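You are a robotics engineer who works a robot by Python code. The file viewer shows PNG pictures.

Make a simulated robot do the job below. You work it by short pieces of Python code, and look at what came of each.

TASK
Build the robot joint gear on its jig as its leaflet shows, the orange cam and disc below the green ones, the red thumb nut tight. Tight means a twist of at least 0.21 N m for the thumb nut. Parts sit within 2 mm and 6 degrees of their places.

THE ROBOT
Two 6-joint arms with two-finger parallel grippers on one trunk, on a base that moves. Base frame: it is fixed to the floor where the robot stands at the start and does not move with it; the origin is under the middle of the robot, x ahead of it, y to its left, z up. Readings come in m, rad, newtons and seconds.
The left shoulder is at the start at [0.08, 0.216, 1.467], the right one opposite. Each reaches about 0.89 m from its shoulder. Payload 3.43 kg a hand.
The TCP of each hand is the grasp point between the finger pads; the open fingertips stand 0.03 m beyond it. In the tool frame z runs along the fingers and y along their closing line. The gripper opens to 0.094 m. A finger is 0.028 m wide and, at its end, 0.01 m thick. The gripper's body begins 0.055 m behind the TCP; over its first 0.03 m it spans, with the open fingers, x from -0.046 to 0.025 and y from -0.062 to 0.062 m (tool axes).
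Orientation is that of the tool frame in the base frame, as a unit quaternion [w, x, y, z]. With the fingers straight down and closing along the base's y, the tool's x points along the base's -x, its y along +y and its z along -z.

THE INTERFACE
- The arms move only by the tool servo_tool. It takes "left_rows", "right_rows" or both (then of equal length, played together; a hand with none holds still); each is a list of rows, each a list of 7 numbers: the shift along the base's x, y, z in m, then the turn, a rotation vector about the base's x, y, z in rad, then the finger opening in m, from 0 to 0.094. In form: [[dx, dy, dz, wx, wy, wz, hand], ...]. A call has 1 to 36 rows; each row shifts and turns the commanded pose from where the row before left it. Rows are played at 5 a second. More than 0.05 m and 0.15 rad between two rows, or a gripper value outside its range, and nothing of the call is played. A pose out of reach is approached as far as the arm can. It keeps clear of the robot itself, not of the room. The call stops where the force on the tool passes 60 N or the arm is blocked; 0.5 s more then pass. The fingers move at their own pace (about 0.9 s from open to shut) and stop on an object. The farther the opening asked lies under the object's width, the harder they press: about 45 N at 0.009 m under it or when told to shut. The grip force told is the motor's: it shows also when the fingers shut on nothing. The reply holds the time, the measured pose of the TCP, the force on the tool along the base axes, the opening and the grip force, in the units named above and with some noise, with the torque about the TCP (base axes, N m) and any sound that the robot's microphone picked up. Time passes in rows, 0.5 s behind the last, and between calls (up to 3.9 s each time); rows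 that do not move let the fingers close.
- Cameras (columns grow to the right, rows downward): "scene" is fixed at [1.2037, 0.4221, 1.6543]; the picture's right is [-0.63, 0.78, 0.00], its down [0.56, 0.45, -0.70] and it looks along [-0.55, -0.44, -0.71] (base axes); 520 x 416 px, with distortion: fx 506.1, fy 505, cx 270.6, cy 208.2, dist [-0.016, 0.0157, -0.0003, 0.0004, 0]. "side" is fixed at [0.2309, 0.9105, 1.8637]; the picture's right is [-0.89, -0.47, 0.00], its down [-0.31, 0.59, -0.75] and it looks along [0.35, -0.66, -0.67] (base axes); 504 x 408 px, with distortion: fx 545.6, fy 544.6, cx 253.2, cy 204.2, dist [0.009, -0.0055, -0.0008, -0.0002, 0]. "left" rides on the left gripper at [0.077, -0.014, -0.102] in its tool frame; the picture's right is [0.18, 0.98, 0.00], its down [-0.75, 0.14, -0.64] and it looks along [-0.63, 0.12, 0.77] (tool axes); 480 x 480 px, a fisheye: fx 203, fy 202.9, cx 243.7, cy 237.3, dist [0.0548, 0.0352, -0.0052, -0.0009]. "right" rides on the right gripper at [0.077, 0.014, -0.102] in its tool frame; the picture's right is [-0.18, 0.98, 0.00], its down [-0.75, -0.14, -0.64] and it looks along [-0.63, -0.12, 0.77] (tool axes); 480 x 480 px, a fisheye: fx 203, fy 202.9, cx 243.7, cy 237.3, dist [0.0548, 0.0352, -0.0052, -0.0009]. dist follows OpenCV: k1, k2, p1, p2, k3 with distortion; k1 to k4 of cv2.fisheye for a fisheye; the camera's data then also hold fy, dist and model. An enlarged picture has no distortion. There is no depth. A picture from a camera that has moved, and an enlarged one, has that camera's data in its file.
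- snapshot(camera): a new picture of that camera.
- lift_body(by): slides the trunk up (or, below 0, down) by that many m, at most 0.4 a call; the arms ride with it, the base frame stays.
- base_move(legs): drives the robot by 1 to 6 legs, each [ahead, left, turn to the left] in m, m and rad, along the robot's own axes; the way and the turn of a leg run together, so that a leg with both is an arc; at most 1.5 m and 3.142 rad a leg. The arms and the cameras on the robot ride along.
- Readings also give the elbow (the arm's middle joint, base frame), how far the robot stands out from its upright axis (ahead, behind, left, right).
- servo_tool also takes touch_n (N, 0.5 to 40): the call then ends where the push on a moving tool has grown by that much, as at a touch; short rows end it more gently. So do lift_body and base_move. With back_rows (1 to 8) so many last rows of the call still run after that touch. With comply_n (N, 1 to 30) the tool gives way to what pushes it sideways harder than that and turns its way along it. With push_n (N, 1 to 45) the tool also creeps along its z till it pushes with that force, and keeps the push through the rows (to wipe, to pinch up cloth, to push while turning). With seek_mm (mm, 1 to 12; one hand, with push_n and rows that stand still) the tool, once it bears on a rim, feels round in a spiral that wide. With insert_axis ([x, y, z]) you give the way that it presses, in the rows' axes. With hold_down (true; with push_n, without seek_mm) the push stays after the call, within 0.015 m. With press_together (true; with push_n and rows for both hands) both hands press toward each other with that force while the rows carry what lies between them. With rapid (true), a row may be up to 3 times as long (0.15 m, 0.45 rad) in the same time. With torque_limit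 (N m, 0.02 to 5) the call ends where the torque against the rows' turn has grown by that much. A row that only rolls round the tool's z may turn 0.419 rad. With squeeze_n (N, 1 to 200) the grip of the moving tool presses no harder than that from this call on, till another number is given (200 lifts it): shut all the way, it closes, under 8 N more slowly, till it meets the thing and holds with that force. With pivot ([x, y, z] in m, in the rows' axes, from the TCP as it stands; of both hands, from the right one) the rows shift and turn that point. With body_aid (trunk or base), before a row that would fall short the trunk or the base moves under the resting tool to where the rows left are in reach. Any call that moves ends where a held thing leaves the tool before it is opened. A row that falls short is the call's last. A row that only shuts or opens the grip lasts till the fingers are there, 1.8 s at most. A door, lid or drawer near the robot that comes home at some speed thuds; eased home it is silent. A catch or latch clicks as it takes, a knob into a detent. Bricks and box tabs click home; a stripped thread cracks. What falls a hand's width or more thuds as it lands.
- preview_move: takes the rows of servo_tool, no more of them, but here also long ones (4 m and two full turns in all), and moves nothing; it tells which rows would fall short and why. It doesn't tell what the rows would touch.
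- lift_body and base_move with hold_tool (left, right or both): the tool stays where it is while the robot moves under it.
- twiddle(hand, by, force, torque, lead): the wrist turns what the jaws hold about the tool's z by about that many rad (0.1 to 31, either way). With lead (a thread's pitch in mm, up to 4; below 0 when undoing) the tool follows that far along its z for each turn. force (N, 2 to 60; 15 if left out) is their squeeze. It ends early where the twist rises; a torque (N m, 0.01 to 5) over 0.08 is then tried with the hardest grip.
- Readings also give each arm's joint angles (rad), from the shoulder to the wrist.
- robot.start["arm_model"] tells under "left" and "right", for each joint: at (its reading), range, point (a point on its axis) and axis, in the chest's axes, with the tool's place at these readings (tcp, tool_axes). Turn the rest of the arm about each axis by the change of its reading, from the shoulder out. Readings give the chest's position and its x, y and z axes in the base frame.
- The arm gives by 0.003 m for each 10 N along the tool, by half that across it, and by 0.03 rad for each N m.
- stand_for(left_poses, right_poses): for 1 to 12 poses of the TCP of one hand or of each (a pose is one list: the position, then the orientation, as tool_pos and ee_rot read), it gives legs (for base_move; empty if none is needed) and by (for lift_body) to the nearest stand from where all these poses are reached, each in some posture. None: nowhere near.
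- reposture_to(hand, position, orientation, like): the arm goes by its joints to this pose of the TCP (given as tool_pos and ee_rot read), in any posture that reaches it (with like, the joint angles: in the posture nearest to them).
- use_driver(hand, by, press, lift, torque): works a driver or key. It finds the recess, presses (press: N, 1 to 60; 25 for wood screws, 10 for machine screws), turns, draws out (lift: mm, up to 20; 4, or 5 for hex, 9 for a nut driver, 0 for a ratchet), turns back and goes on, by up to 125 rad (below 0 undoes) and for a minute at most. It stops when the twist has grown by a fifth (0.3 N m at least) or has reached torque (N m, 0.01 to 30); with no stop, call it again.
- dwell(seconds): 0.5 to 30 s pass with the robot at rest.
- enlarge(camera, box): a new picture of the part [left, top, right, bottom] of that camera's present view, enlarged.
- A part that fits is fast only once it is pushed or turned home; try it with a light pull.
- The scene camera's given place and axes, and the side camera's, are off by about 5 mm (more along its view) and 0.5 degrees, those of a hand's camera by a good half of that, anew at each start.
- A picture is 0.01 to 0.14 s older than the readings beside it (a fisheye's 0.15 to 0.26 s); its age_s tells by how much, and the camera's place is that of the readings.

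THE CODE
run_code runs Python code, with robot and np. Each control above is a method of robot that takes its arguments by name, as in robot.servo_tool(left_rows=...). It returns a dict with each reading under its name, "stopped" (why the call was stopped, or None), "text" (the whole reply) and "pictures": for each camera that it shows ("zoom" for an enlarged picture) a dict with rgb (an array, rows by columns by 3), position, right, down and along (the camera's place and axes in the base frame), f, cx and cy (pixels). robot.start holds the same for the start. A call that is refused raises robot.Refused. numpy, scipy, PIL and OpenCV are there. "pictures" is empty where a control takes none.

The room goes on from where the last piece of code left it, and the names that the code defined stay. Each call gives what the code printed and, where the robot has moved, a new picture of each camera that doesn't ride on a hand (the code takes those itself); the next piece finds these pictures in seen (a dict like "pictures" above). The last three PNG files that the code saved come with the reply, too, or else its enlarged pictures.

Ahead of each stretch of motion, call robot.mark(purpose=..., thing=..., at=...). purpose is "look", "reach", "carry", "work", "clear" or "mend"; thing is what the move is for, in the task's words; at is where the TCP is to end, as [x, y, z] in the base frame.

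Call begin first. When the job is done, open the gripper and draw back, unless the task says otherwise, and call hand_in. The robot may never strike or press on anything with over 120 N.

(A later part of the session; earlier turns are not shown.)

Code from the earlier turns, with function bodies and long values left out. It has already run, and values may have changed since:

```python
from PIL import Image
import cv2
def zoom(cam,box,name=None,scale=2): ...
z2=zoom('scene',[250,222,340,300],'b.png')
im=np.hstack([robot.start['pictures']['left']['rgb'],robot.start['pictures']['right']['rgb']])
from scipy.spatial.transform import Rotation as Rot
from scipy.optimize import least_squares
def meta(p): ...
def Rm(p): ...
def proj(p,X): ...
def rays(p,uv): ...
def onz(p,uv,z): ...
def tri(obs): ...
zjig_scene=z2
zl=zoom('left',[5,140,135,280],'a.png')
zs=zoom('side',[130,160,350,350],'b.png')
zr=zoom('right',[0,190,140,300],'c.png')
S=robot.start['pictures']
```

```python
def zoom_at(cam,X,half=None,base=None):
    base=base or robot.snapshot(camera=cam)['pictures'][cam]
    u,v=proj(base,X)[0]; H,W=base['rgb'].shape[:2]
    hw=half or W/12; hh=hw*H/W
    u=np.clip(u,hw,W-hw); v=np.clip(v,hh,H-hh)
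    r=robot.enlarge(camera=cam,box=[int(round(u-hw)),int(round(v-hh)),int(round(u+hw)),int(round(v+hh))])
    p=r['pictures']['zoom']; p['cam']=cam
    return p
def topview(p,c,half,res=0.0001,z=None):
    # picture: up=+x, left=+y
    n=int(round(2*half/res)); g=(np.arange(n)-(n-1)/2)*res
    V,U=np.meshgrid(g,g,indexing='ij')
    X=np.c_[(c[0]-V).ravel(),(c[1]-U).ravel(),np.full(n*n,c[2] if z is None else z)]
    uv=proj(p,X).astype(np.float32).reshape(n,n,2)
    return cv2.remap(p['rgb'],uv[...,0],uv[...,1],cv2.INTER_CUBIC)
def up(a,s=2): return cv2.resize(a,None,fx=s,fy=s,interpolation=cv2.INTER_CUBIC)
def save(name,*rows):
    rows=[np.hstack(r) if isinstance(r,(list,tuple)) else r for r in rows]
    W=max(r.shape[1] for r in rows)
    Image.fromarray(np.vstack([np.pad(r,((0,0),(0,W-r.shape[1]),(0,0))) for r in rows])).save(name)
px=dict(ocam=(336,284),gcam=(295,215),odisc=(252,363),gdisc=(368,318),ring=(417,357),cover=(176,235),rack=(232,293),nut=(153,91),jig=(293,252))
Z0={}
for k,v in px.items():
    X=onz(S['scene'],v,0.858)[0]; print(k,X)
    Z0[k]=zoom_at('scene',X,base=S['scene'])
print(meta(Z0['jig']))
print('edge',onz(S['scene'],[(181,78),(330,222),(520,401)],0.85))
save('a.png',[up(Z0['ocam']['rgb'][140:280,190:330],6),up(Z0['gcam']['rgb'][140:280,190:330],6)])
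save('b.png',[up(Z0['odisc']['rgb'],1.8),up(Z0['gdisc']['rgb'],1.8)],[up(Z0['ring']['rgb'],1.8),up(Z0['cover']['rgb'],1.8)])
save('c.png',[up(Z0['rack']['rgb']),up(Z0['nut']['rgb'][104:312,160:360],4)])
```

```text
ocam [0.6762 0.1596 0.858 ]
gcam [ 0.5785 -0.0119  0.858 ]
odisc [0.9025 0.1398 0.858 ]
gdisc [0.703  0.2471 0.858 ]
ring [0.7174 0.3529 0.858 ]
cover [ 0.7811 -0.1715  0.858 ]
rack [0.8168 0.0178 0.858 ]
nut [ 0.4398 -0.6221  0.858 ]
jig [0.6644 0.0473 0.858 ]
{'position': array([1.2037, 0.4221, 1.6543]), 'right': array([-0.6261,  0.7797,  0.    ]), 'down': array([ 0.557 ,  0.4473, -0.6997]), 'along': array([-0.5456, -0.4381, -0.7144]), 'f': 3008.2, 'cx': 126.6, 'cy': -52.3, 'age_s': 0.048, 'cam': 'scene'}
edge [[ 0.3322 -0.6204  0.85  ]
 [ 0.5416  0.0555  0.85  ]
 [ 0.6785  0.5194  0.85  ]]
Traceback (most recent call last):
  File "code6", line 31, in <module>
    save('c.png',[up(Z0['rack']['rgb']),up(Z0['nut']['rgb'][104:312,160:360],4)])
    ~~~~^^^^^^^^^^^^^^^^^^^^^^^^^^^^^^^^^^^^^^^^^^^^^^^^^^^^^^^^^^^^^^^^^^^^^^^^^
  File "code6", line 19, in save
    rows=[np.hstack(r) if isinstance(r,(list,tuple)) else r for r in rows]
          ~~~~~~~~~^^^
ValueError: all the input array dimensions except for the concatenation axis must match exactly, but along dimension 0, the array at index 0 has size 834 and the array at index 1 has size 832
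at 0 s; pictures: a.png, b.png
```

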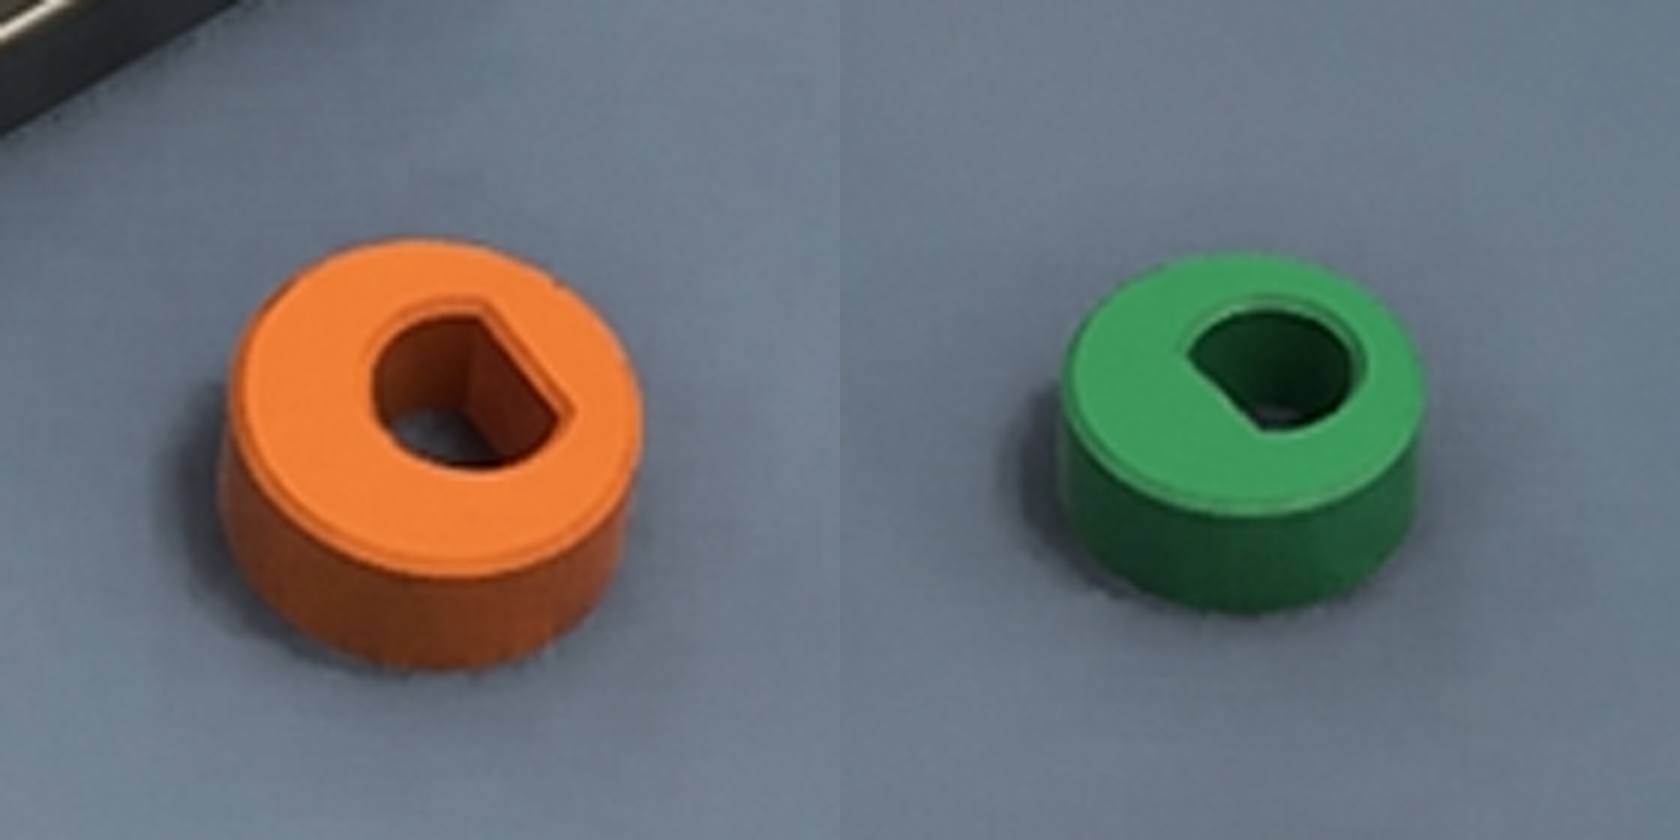

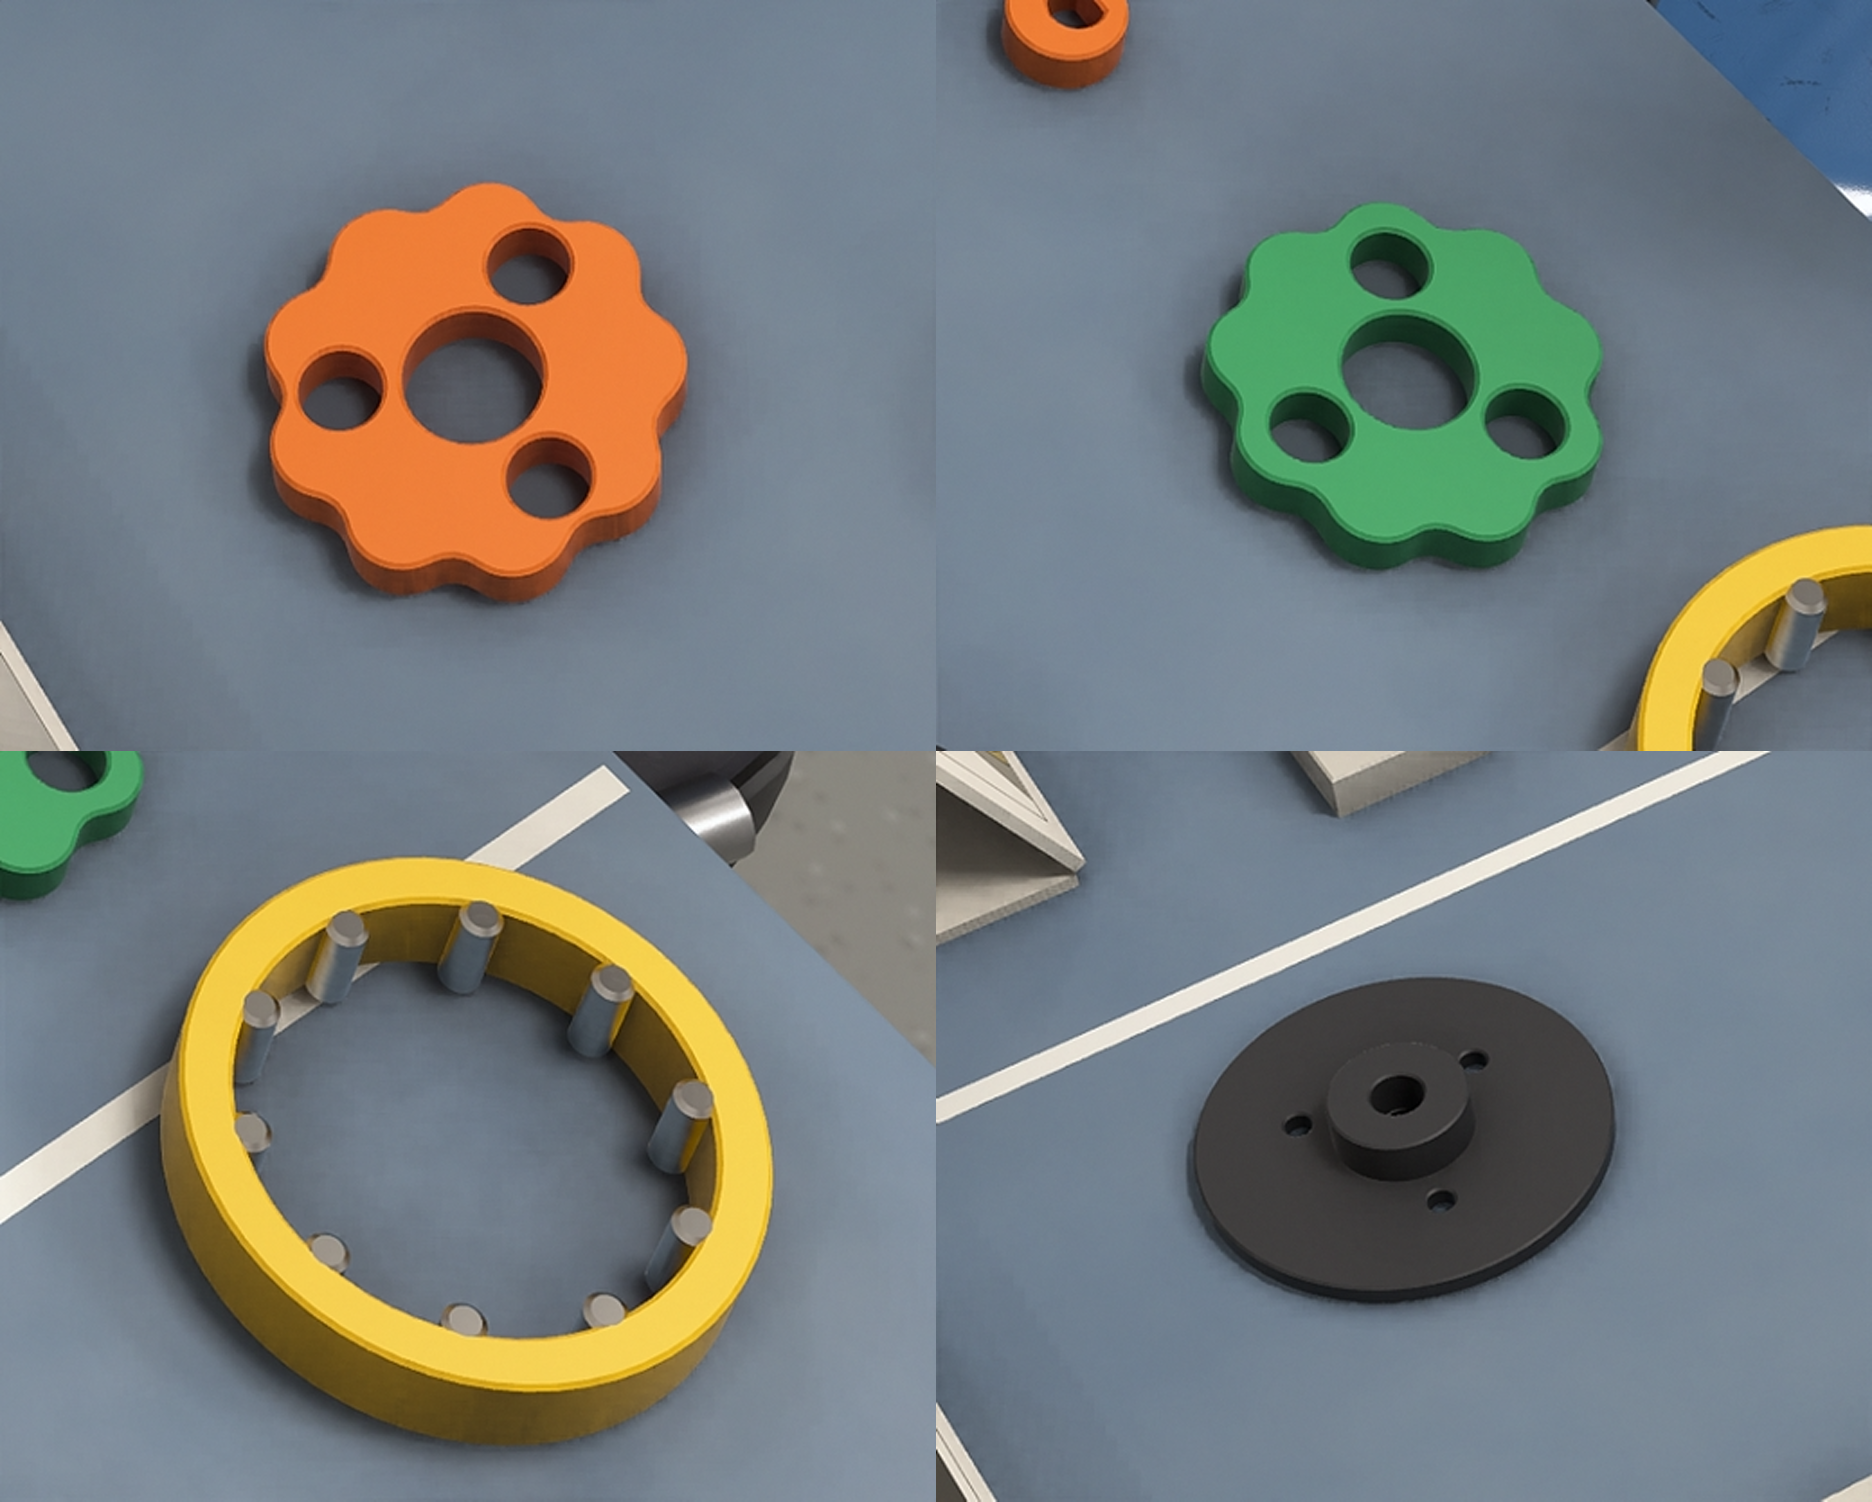

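```python
def save(name,*rows):
    def hs(r):
        H=max(a.shape[0] for a in r); return np.hstack([np.pad(a,((0,H-a.shape[0]),(0,0),(0,0))) for a in r])
    rows=[hs(r) if isinstance(r,(list,tuple)) else r for r in rows]
    W=max(r.shape[1] for r in rows)
    Image.fromarray(np.vstack([np.pad(r,((0,0),(0,W-r.shape[1]),(0,0))) for r in rows])).save(name)
def grid(im,res,step=0.01):
    im=im.copy(); n=im.shape[0]; c=(n-1)/2; k=int(c*res/step)
    ov=im.copy()
    for i in range(-k,k+1):
        q=int(round(c+i*step/res)); col=(255,0,0) if i==0 else (0,255,255)
        cv2.line(ov,(q,0),(q,n),col,1); cv2.line(ov,(0,q),(n,q),col,1)
    return cv2.addWeighted(im,0.6,ov,0.4,0)
save('c.png',[up(Z0['rack']['rgb']),up(Z0['nut']['rgb'][104:312,160:360],4)])
cr=onz(Z0['ring'],(470/1.8,(1122-751)/1.8),0.868)[0]; print(cr)
cj=onz(zjig_scene,(502/2,347/2),0.872)[0]; print(cj)
save('a.png',[grid(topview(Z0['ring'],cr,0.055,0.000125),0.000125),grid(topview(zjig_scene,cj,0.055,0.000125),0.000125)])
save('b.png',[grid(topview(Z0['odisc'],[0.9025,0.1398,0.858],0.045,0.000125),0.000125),grid(topview(Z0['cover'],[0.7811,-0.1715,0.854],0.045,0.000125),0.000125)],[grid(topview(Z0['ocam'],[0.6762,0.1596,0.858],0.018,0.00005),0.00005,0.005),grid(topview(Z0['gcam'],[0.5785,-0.0119,0.858],0.018,0.00005),0.00005,0.005)])
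```

```text
[0.7227 0.3538 0.868 ]
[0.6785 0.0583 0.872 ]
at 0 s; pictures: c.png, a.png, b.png
```

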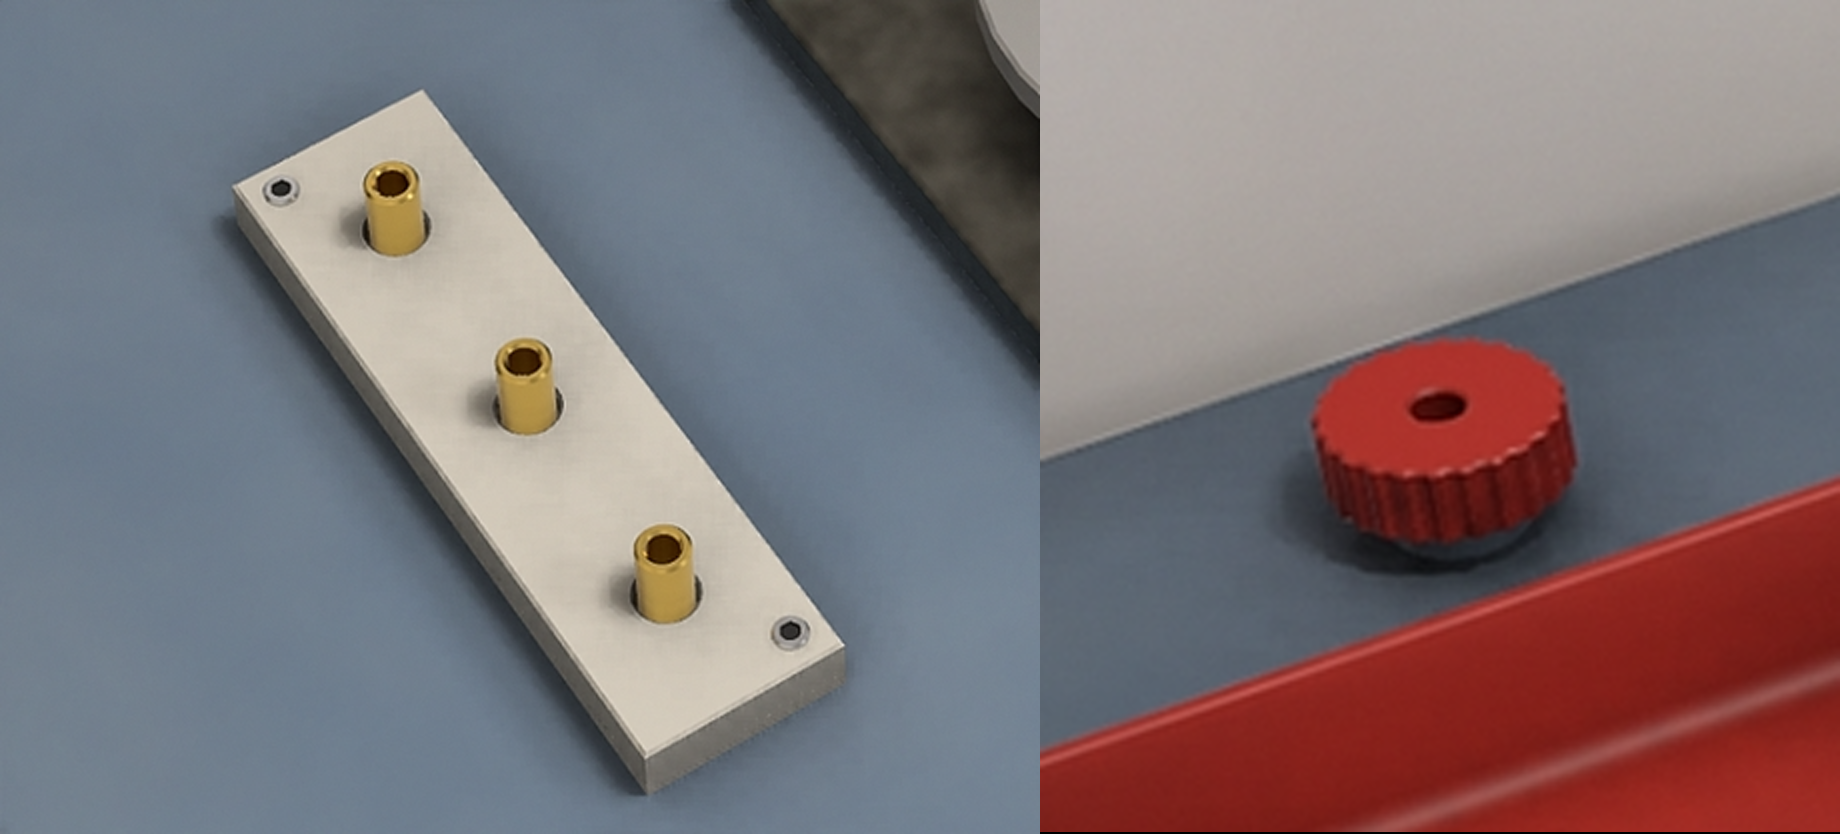

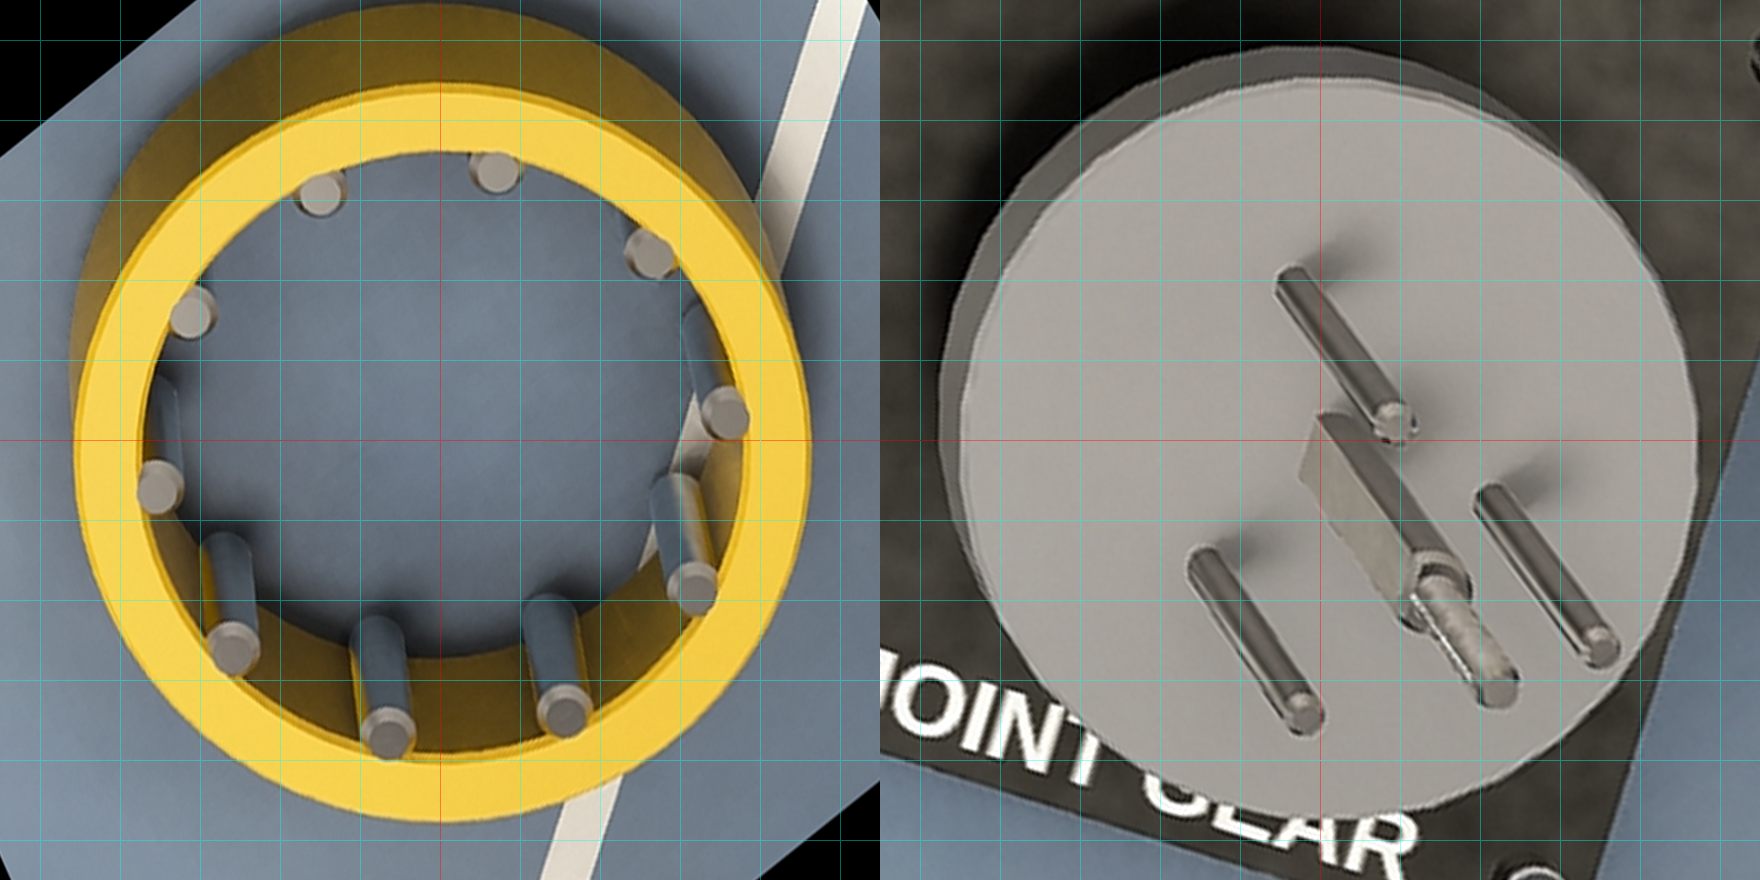

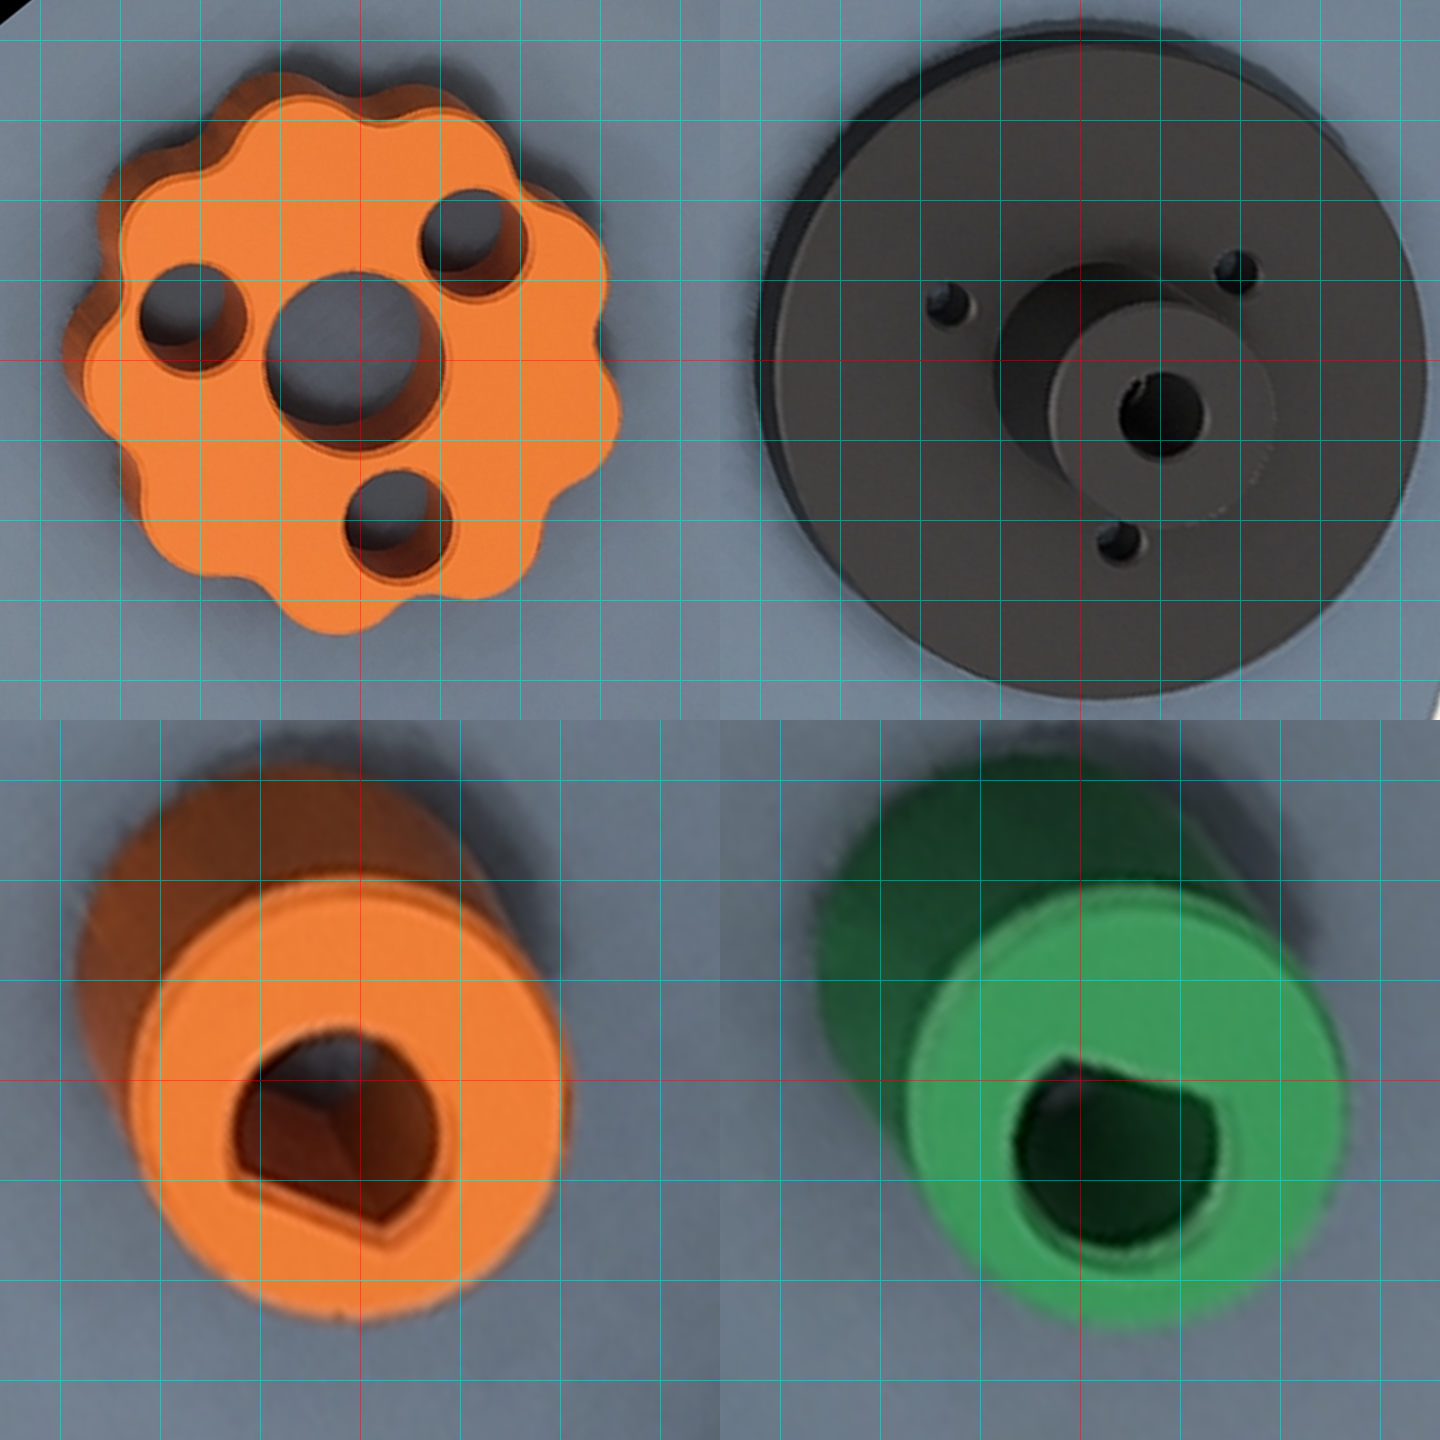

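```python
st=robot.start
zfr=zoom_at('scene',np.array(st['right_tool_pos'])+[0,0,0.01],base=S['scene'])
zfl=zoom_at('scene',np.array(st['left_tool_pos'])+[0,0,0.01],base=S['scene'])
zfr2=zoom_at('side',np.array(st['right_tool_pos'])+[0,0,0.01],base=S['side'])
zfl2=zoom_at('side',np.array(st['left_tool_pos'])+[0,0,0.01],base=S['side'])
save('a.png',[up(zfr['rgb'],1.8),up(zfl['rgb'],1.8)],[up(zfr2['rgb'],1.8),up(zfl2['rgb'],1.8)])
zhl=zoom('left',[110,130,390,330]); zhr=zoom('right',[110,130,390,330])
save('b.png',[up(zhl['rgb']),up(zhr['rgb'])])
print(meta(zhl))
```

```text
{'position': array([0.4837, 0.3315, 1.1018]), 'right': array([-0.1851,  0.9827, -0.0003]), 'down': array([0.753 , 0.1421, 0.6425]), 'along': array([ 0.6314,  0.1188, -0.7663]), 'f': 278.3, 'cx': 225.8, 'cy': 254.4, 'age_s': 0.192}
at 0 s; pictures: a.png, b.png
```

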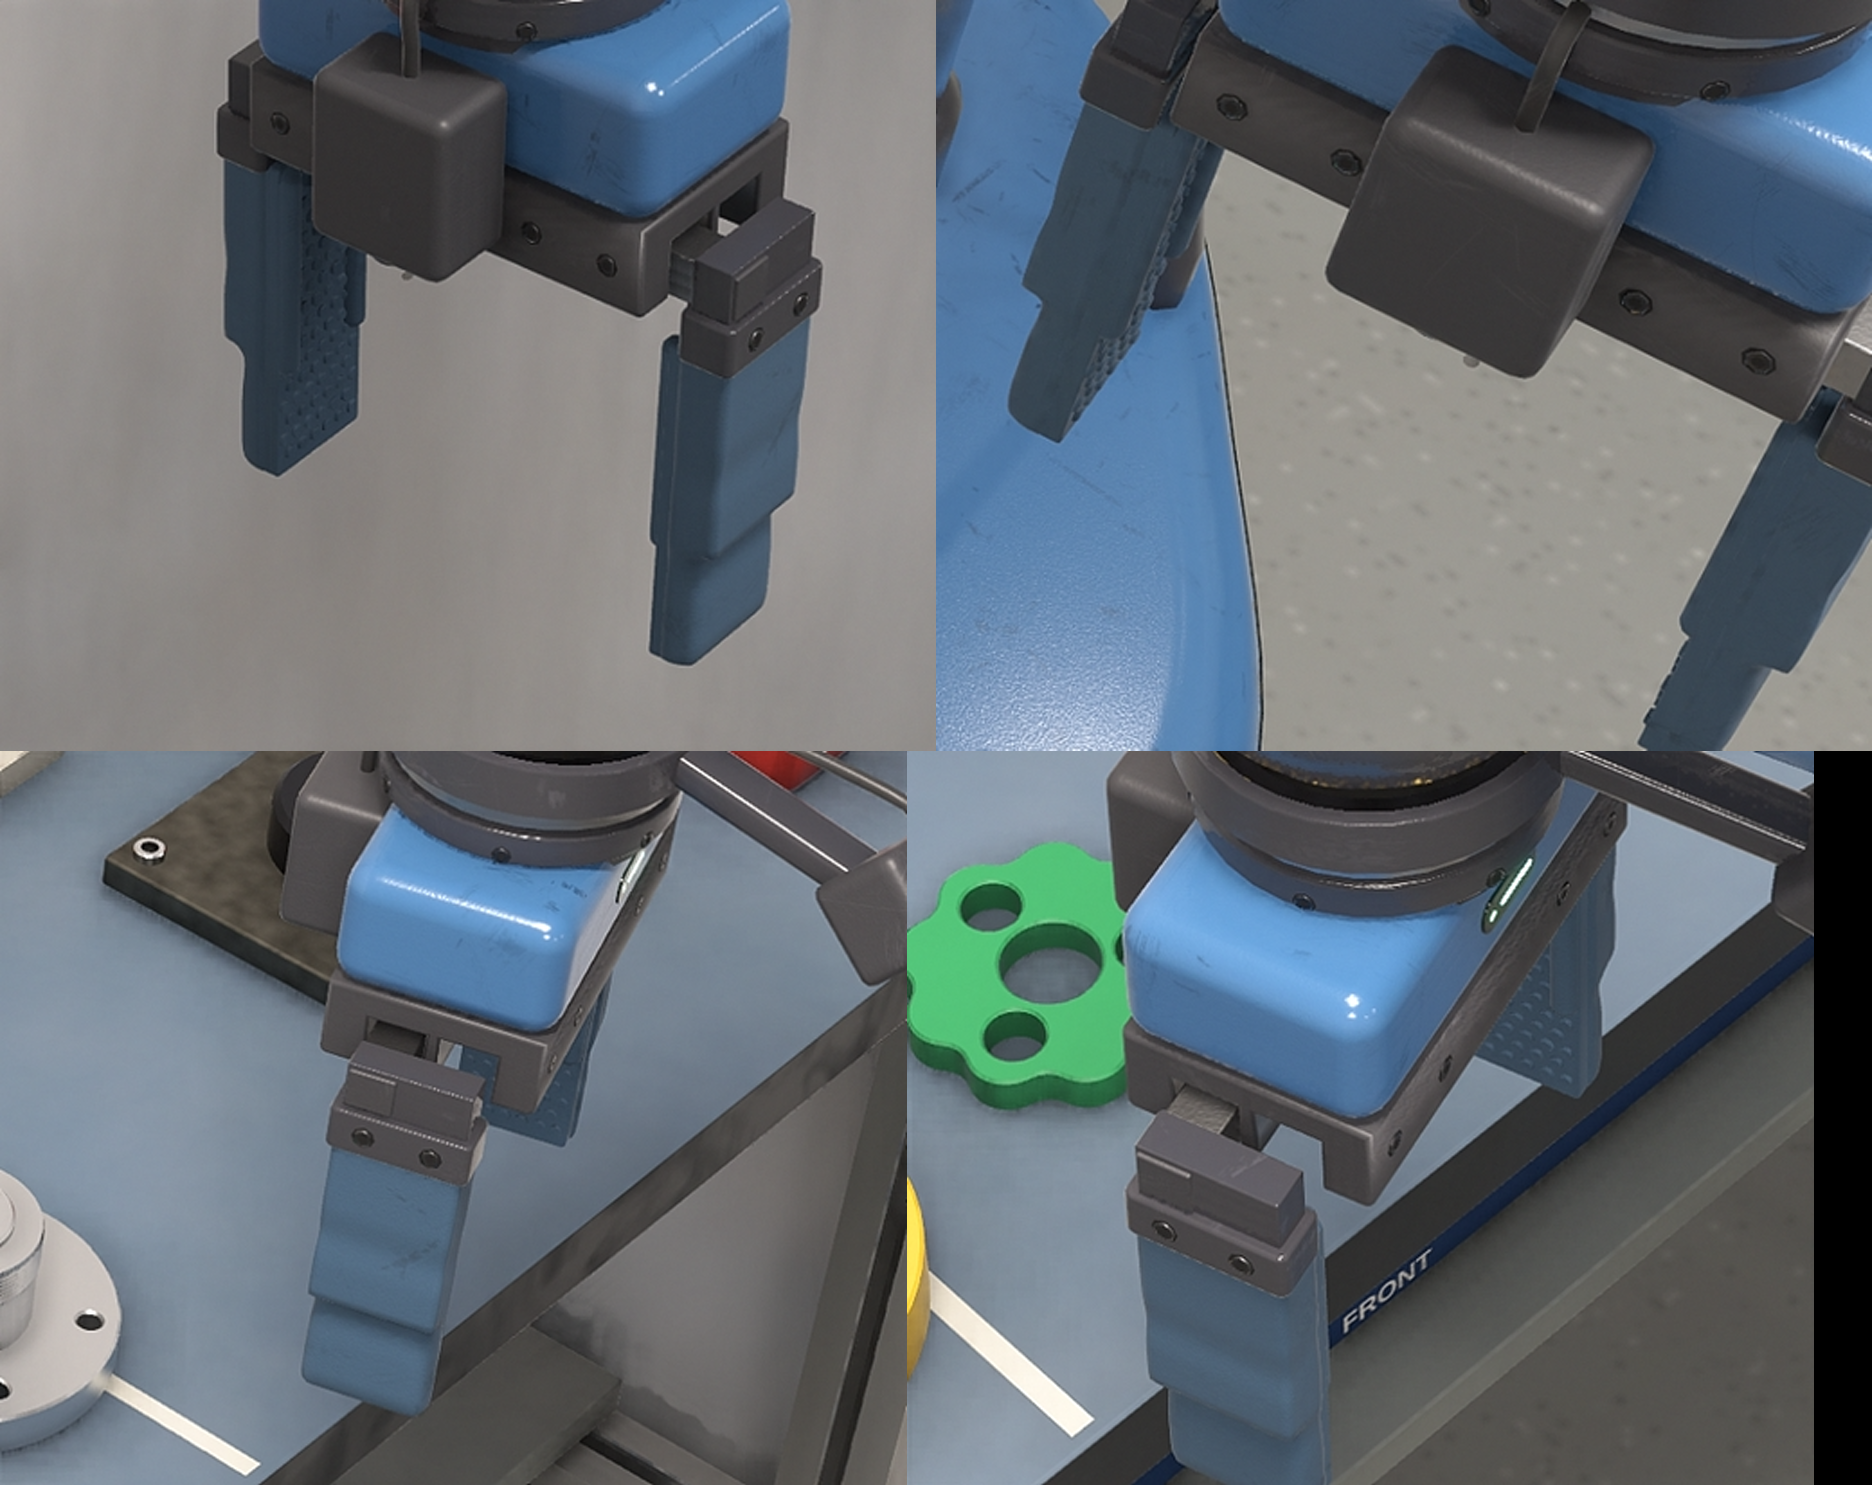

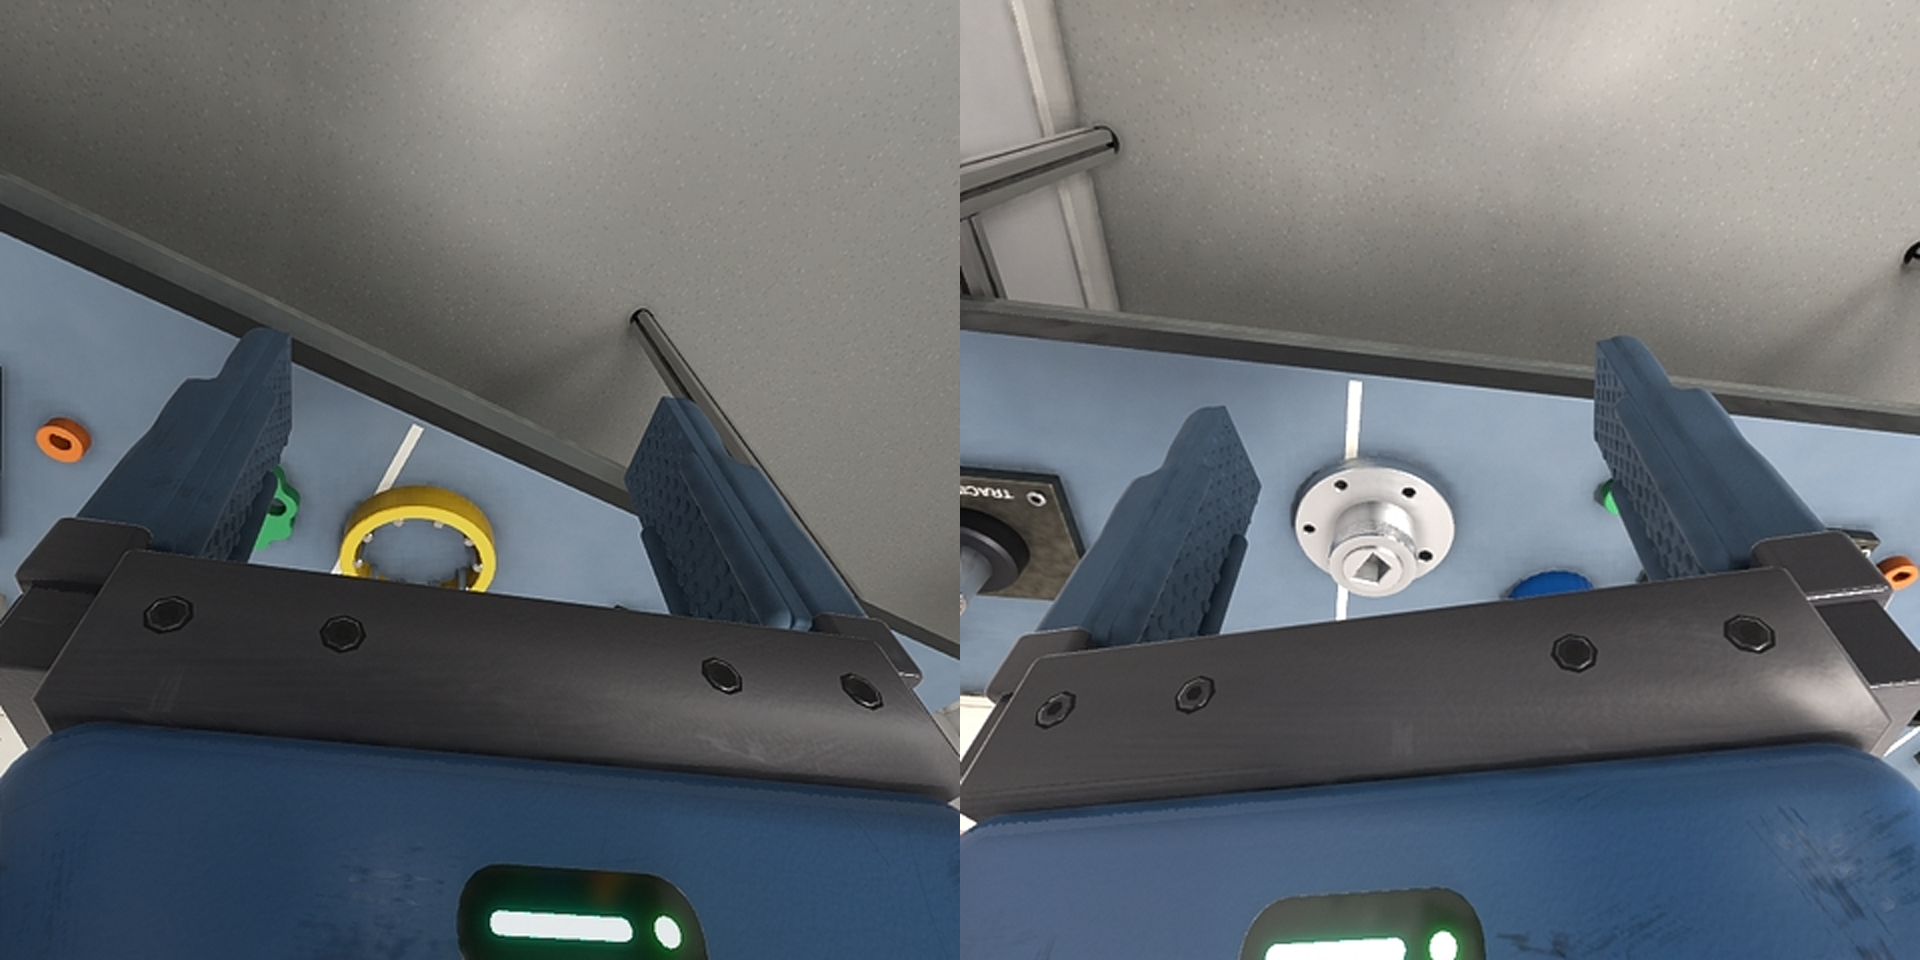

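```python
AM=robot.start['arm_model']
def fk(hand,q):
    m=AM[hand]; R=np.eye(3); t=np.zeros(3); el=None
    for i in range(7):
        a=np.array(m['axis'][i]); 
        if np.linalg.norm(a)<0.5: continue
        a=a/np.linalg.norm(a); p=np.array(m['point'][i])
        if i==3: el=R@p+t
        Ri=Rot.from_rotvec(a*(q[i]-m['at'][i])).as_matrix(); ti=p-Ri@p
        t=R@ti+t; R=R@Ri
    return R@np.array(m['tcp'])+t, R@np.array(m['tool_axes']).T, el
RD=np.diag([-1.,1,-1])
def Ryaw(deg): return Rot.from_euler('z',deg,degrees=True).as_matrix()@RD
def q2R(q): return Rot.from_quat([q[1],q[2],q[3],q[0]]).as_matrix()
def R2q(R): x,y,z,w=Rot.from_matrix(R).as_quat(); return [w,x,y,z]
def ik(hand,P,R,chest,head,q0=None):
    Rc=Rot.from_euler('z',head).as_matrix(); Pc=Rc.T@(np.array(P)-chest); Rr=Rc.T@R
    m=AM[hand]; q0=np.array(m['at'] if q0 is None else q0); idx=[0,1,3,4,5,6]
    def f(x):
        q=q0.copy(); q[idx]=x; p,r,_=fk(hand,q)
        return np.r_[p-Pc,0.3*Rot.from_matrix(r@Rr.T).as_rotvec()]
    s=least_squares(f,q0[idx]); q=q0.copy(); q[idx]=s.x
    return q,np.linalg.norm(s.fun),Rc@fk(hand,q)[2]+chest
T=dict(jig=(0.678,0.057,0.905),jigup=(0.678,0.057,0.99),ocam=(0.676,0.16,0.88),gcam=(0.578,-0.012,0.88),gcamup=(0.578,-0.012,0.95),odisc=(0.902,0.14,0.88),gdisc=(0.703,0.247,0.88),ring=(0.72,0.354,0.885),ringup=(0.72,0.354,0.96),cover=(0.78,-0.173,0.885),sl=(0.81,-0.02,0.89))
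for chest,head in [((0.25,-0.08,1.4667),-0.295),((0.24,-0.1,1.42),-0.295),((0.22,-0.08,1.42),-0.295)]:
    chest=np.array(chest); print(chest,head)
    for k,P in T.items():
        q,e,el=ik('left',P,Ryaw(0),chest,head); print('  ',k,q.round(2),round(e,4),el)
    for k,P in dict(nut=(0.448,-0.61,0.885),nutup=(0.448,-0.61,0.96),jig=(0.678,0.057,0.94),cover=(0.78,-0.173,0.885),gcam=(0.578,-0.012,0.88)).items():
        q,e,el=ik('right',P,Ryaw(0),chest,head); print('  R',k,q.round(2),round(e,4),el)
for i in range(3):
    r=robot.snapshot(camera='left'); print(r.keys(), meta(r['pictures']['left']))
print('leaflet',onz(S['side'],[(128,237),(239,167),(279,166),(364,115),(97,256)],0.85))
```

```text
[ 0.25   -0.08    1.4667] -0.295
   jig [ 0.14 -0.18  0.    1.88  0.   -1.71  0.16] 0.0 [0.3623 0.1073 1.1036]
   jigup [ 0.14 -0.14  0.    2.12  0.   -1.98  0.16] 0.0 [0.3757 0.1052 1.1028]
   ocam [ 0.49 -0.17  0.    1.8   0.   -1.63 -0.2 ] 0.0 [0.3629 0.0979 1.1036]
   gcam [-0.25 -0.37  0.    1.96  0.   -1.59  0.55] 0.0 [0.3061 0.1534 1.1157]
   gcamup [-0.25 -0.37  0.    2.18  0.   -1.81  0.55] 0.0 [0.307  0.1529 1.1154]
   odisc [ 0.37  0.5   0.    0.94  0.   -1.43 -0.07] 0.0 [0.5934 0.1178 1.1657]
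   gdisc [ 0.72 -0.03  0.    1.66 -0.   -1.63 -0.43] 0.0 [0.4128 0.114  1.1035]
   ring [ 0.94  0.17  0.    1.44 -0.   -1.61 -0.65] 0.0 [0.466  0.1615 1.1156]
   ringup [ 0.94  0.17  0.    1.66 -0.   -1.84 -0.65] 0.0 [0.4682 0.1631 1.1164]
   cover [-0.32  0.36  0.    1.16  0.   -1.53  0.61] 0.0 [0.5221 0.009  1.1411]
   sl [ 0.01  0.23  0.    1.36  0.   -1.6   0.28] 0.0 [0.5043 0.0693 1.123 ]
  R nut [ 0.73 -0.01  0.    1.65 -0.   -1.64 -1.02] 0.0 [ 0.2809 -0.3378  1.1042]
  R nutup [ 0.73  0.    0.    1.87 -0.   -1.88 -1.02] 0.0 [ 0.2838 -0.3424  1.1047]
  R jig [-1.02  0.61  0.    0.94  0.   -1.55  0.72] 0.0 [ 0.4408 -0.1527  1.19  ]
  R cover [-0.55  0.58  0.    0.82  0.   -1.39  0.26] 0.0 [ 0.4842 -0.2512  1.1831]
  R gcam [-1.05  0.22  0.    1.35  0.   -1.57  0.76] 0.0 [ 0.3472 -0.2303  1.1213]
[ 0.24 -0.1   1.42] -0.295
   jig [ 0.21 -0.14  0.    2.    0.   -1.86  0.09] 0.0 [0.364  0.0844 1.0562]
   jigup [ 0.21 -0.07  0.    2.2   0.   -2.14  0.09] 0.0 [0.3911 0.082  1.0561]
   ocam [ 0.55 -0.13  0.    1.91  0.   -1.78 -0.25] 0.0 [0.3678 0.0802 1.0561]
   gcam [-0.15 -0.38  0.    2.11  0.   -1.74  0.45] 0.0 [0.2898 0.1256 1.0695]
   gcamup [-0.15 -0.34  0.    2.31  0.   -1.97  0.45] 0.0 [0.3008 0.1204 1.0663]
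   odisc [ 0.4   0.51  0.    1.06  0.   -1.57 -0.11] 0.0 [0.5862 0.1056 1.1214]
   gdisc [ 0.76  0.02  0.    1.75 -0.   -1.77 -0.47] 0.0 [0.4187 0.1032 1.0586]
   ring [ 0.97  0.22  0.    1.51 -0.   -1.73 -0.67] 0.0 [0.4699 0.1553 1.0749]
   ringup [ 0.97  0.26  0.    1.7  -0.   -1.96 -0.67] 0.0 [0.4789 0.1625 1.079 ]
   cover [-0.27  0.34  0.    1.34  0.   -1.68  0.57] 0.0 [ 0.5105 -0.0009  1.091 ]
   sl [ 0.06  0.25  0.    1.5   0.   -1.74  0.23] 0.0 [0.4995 0.0542 1.0776]
  R nut [ 0.67 -0.04  0.    1.83 -0.   -1.79 -0.96] 0.0 [ 0.2668 -0.3487  1.0567]
  R nutup [ 0.67  0.01  0.    2.02 -0.   -2.03 -0.96] 0.0 [ 0.2763 -0.3624  1.0581]
  R jig [-1.03  0.67  0.    0.97  0.   -1.64  0.74] 0.0 [ 0.4418 -0.158   1.1597]
  R cover [-0.58  0.59  0.    0.93  0.   -1.53  0.29] 0.0 [ 0.4774 -0.263   1.1406]
  R gcam [-1.07  0.28  0.    1.42  0.   -1.7   0.77] 0.0 [ 0.3495 -0.2356  1.0816]
[ 0.22 -0.08  1.42] -0.295
   jig [ 0.15 -0.08  0.    1.94  0.   -1.86  0.14] 0.0 [0.3661 0.102  1.056 ]
   jigup [ 0.15 -0.01  0.    2.14  0.   -2.13  0.14] 0.0 [0.3923 0.0982 1.0575]
   ocam [ 0.47 -0.09  0.    1.87  0.   -1.78 -0.18] 0.0 [0.3626 0.1037 1.0559]
   gcam [-0.19 -0.3   0.    2.05  0.   -1.76  0.48] 0.0 [0.2956 0.1363 1.063 ]
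   gcamup [-0.19 -0.26  0.    2.25  0.   -1.99  0.48] 0.0 [0.3076 0.13   1.0605]
   odisc [ 0.36  0.58  0.    0.95  0.   -1.52 -0.07] 0.0 [0.5872 0.1186 1.1367]
   gdisc [ 0.69  0.05  0.    1.72 -0.   -1.77 -0.4 ] 0.0 [0.409  0.124  1.0599]
   ring [ 0.9   0.23  0.    1.49 -0.   -1.73 -0.61] 0.0 [0.4577 0.1717 1.0763]
   ringup [ 0.9   0.27  0.    1.69 -0.   -1.95 -0.61] 0.0 [0.4668 0.178  1.0804]
   cover [-0.29  0.43  0.    1.21  0.   -1.64  0.58] 0.0 [0.5129 0.0021 1.1059]
   sl [ 0.03  0.32  0.    1.39  0.   -1.71  0.27] 0.0 [0.5016 0.0641 1.0873]
  R nut [ 0.66  0.04  0.    1.74 -0.   -1.78 -0.95] 0.0 [ 0.2631 -0.3509  1.0595]
  R nutup [ 0.66  0.08  0.    1.93 -0.   -2.01 -0.95] 0.0 [ 0.2722 -0.3636  1.0621]
  R jig [-0.98  0.68  0.    0.95  0.   -1.63  0.69] 0.0 [ 0.4316 -0.1461  1.1618]
  R cover [-0.54  0.66  0.    0.82  0.   -1.48  0.24] 0.0 [ 0.4764 -0.2488  1.1556]
  R gcam [-1.01  0.28  0.    1.42  0.   -1.7   0.71] 0.0 [ 0.336 -0.221  1.082]
dict_keys(['stopped', 'text', 'taken', 'pictures']) {'position': array([0.4837, 0.3315, 1.1018]), 'right': array([-0.1851,  0.9827, -0.0003]), 'down': array([0.753 , 0.1421, 0.6425]), 'along': array([ 0.6314,  0.1188, -0.7663]), 'f': 203.0, 'cx': 243.7, 'cy': 237.3, 'fy': 202.9, 'dist': array([ 0.0548,  0.0352, -0.0052, -0.0009]), 'model': 'fisheye', 'age_s': 0.192}
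dict_keys(['stopped', 'text', 'taken', 'pictures']) {'position': array([0.4837, 0.3315, 1.1018]), 'right': array([-0.1851,  0.9827, -0.0003]), 'down': array([0.753 , 0.1421, 0.6425]), 'along': array([ 0.6314,  0.1188, -0.7663]), 'f': 203.0, 'cx': 243.7, 'cy': 237.3, 'fy': 202.9, 'dist': array([ 0.0548,  0.0352, -0.0052, -0.0009]), 'model': 'fisheye', 'age_s': 0.192}
dict_keys(['stopped', 'text', 'taken', 'pictures']) {'position': array([0.4837, 0.3315, 1.1018]), 'right': array([-0.1851,  0.9827, -0.0003]), 'down': array([0.753 , 0.1421, 0.6425]), 'along': array([ 0.6314,  0.1188, -0.7663]), 'f': 203.0, 'cx': 243.7, 'cy': 237.3, 'fy': 202.9, 'dist': array([ 0.0548,  0.0352, -0.0052, -0.0009]), 'model': 'fisheye', 'age_s': 0.192}
leaflet [[ 0.9893  0.1705  0.85  ]
 [ 0.8763 -0.2259  0.85  ]
 [ 0.7714 -0.2866  0.85  ]
 [ 0.6377 -0.6781  0.85  ]
 [ 1.0167  0.2612  0.85  ]]
at 0 s; pictures: none, as the robot has not moved
```

```python
def dn(uv,s): return (np.array(uv,float)+0.5)/s-0.5
LM={}
for i,uv in enumerate([(570,100),(98,343),(907,454),(419,729)]): LM['j%d'%i]=onz(zjig_scene,dn(uv,2),0.861)[0]
for i,uv in enumerate([(281,188),(790,631)]): LM['r%d'%i]=onz(Z0['rack'],dn(uv,2),0.862)[0]
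zt=zoom('scene',[110,70,240,174])
for i,uv in enumerate([(654,436),(425,522),(789,581),(553,674)]): LM['t%d'%i]=onz(zt,dn(uv,2),0.861)[0]
print(LM)
print('wall foot',onz(S['right'],[((1250-960)/2,340/2),((1240-960)/2,40/2)],0.0), onz(S['scene'],[(318,203),(385,178)],0.0))
print('table end',onz(S['scene'],[(181,78),(110,101)],0.85))
print('key top',tri([(S['scene'],(361,385)),(S['side'],(130,252))]))
print('legs',onz(S['right'],[((1258-960)/2,243/2),((1747-960)/2,320/2)],0.0))
VIEWS=[]
def lmviews(cam,names,state=None,show=True):
    base=robot.snapshot(camera=cam)['pictures'][cam]; base['cam']=cam
    v=dict(cam=cam,base=base,state=state,z={},obs={}); tiles=[]
    for n in names:
        p=zoom_at(cam,LM[n],half=(28 if cam in('left','right') else None),base=base); v['z'][n]=p
        t=grid(topview(p,LM[n],0.015,0.000125),0.000125,0.1); cv2.putText(t,'%d %s'%(len(VIEWS),n),(3,18),0,0.6,(0,255,0),2); tiles.append(t)
    VIEWS.append(v); return tiles
t0=lmviews('scene',list(LM)); t1=lmviews('side',['r0','r1','t1','t3']); t2=lmviews('left',['j0','j2','j3','r0','r1'],st); t3=lmviews('right',['t0','t2'],st)
save('a.png',t0[:6],t0[6:],t1,t2+t3)
```

```text
{'j0': array([0.6128, 0.0259, 0.861 ]), 'j1': array([ 0.7181, -0.007 ,  0.861 ]), 'j2': array([0.6444, 0.1269, 0.861 ]), 'j3': array([0.7499, 0.0939, 0.861 ]), 'r0': array([ 0.8097, -0.041 ,  0.862 ]), 'r1': array([0.8224, 0.0785, 0.862 ]), 't0': array([ 0.4865, -0.4195,  0.861 ]), 't1': array([ 0.5653, -0.4439,  0.861 ]), 't2': array([ 0.5143, -0.3318,  0.861 ]), 't3': array([ 0.5931, -0.3566,  0.861 ])}
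wall foot [[ 0.6537 -0.7528  0.    ]
 [-0.0938 -0.4996  0.    ]] [[-0.2232 -0.4427  0.    ]
 [-0.5686 -0.2876  0.    ]]
table end [[ 0.3322 -0.6204  0.85  ]
 [ 0.5425 -0.6889  0.85  ]]
key top (array([0.8676, 0.3093, 0.9712]), [0.013206325619873656, 0.013206325619873754])
legs [[ 0.3973 -0.6163  0.    ]
 [ 0.8304  0.7608  0.    ]]
at 0 s; pictures: a.png
```

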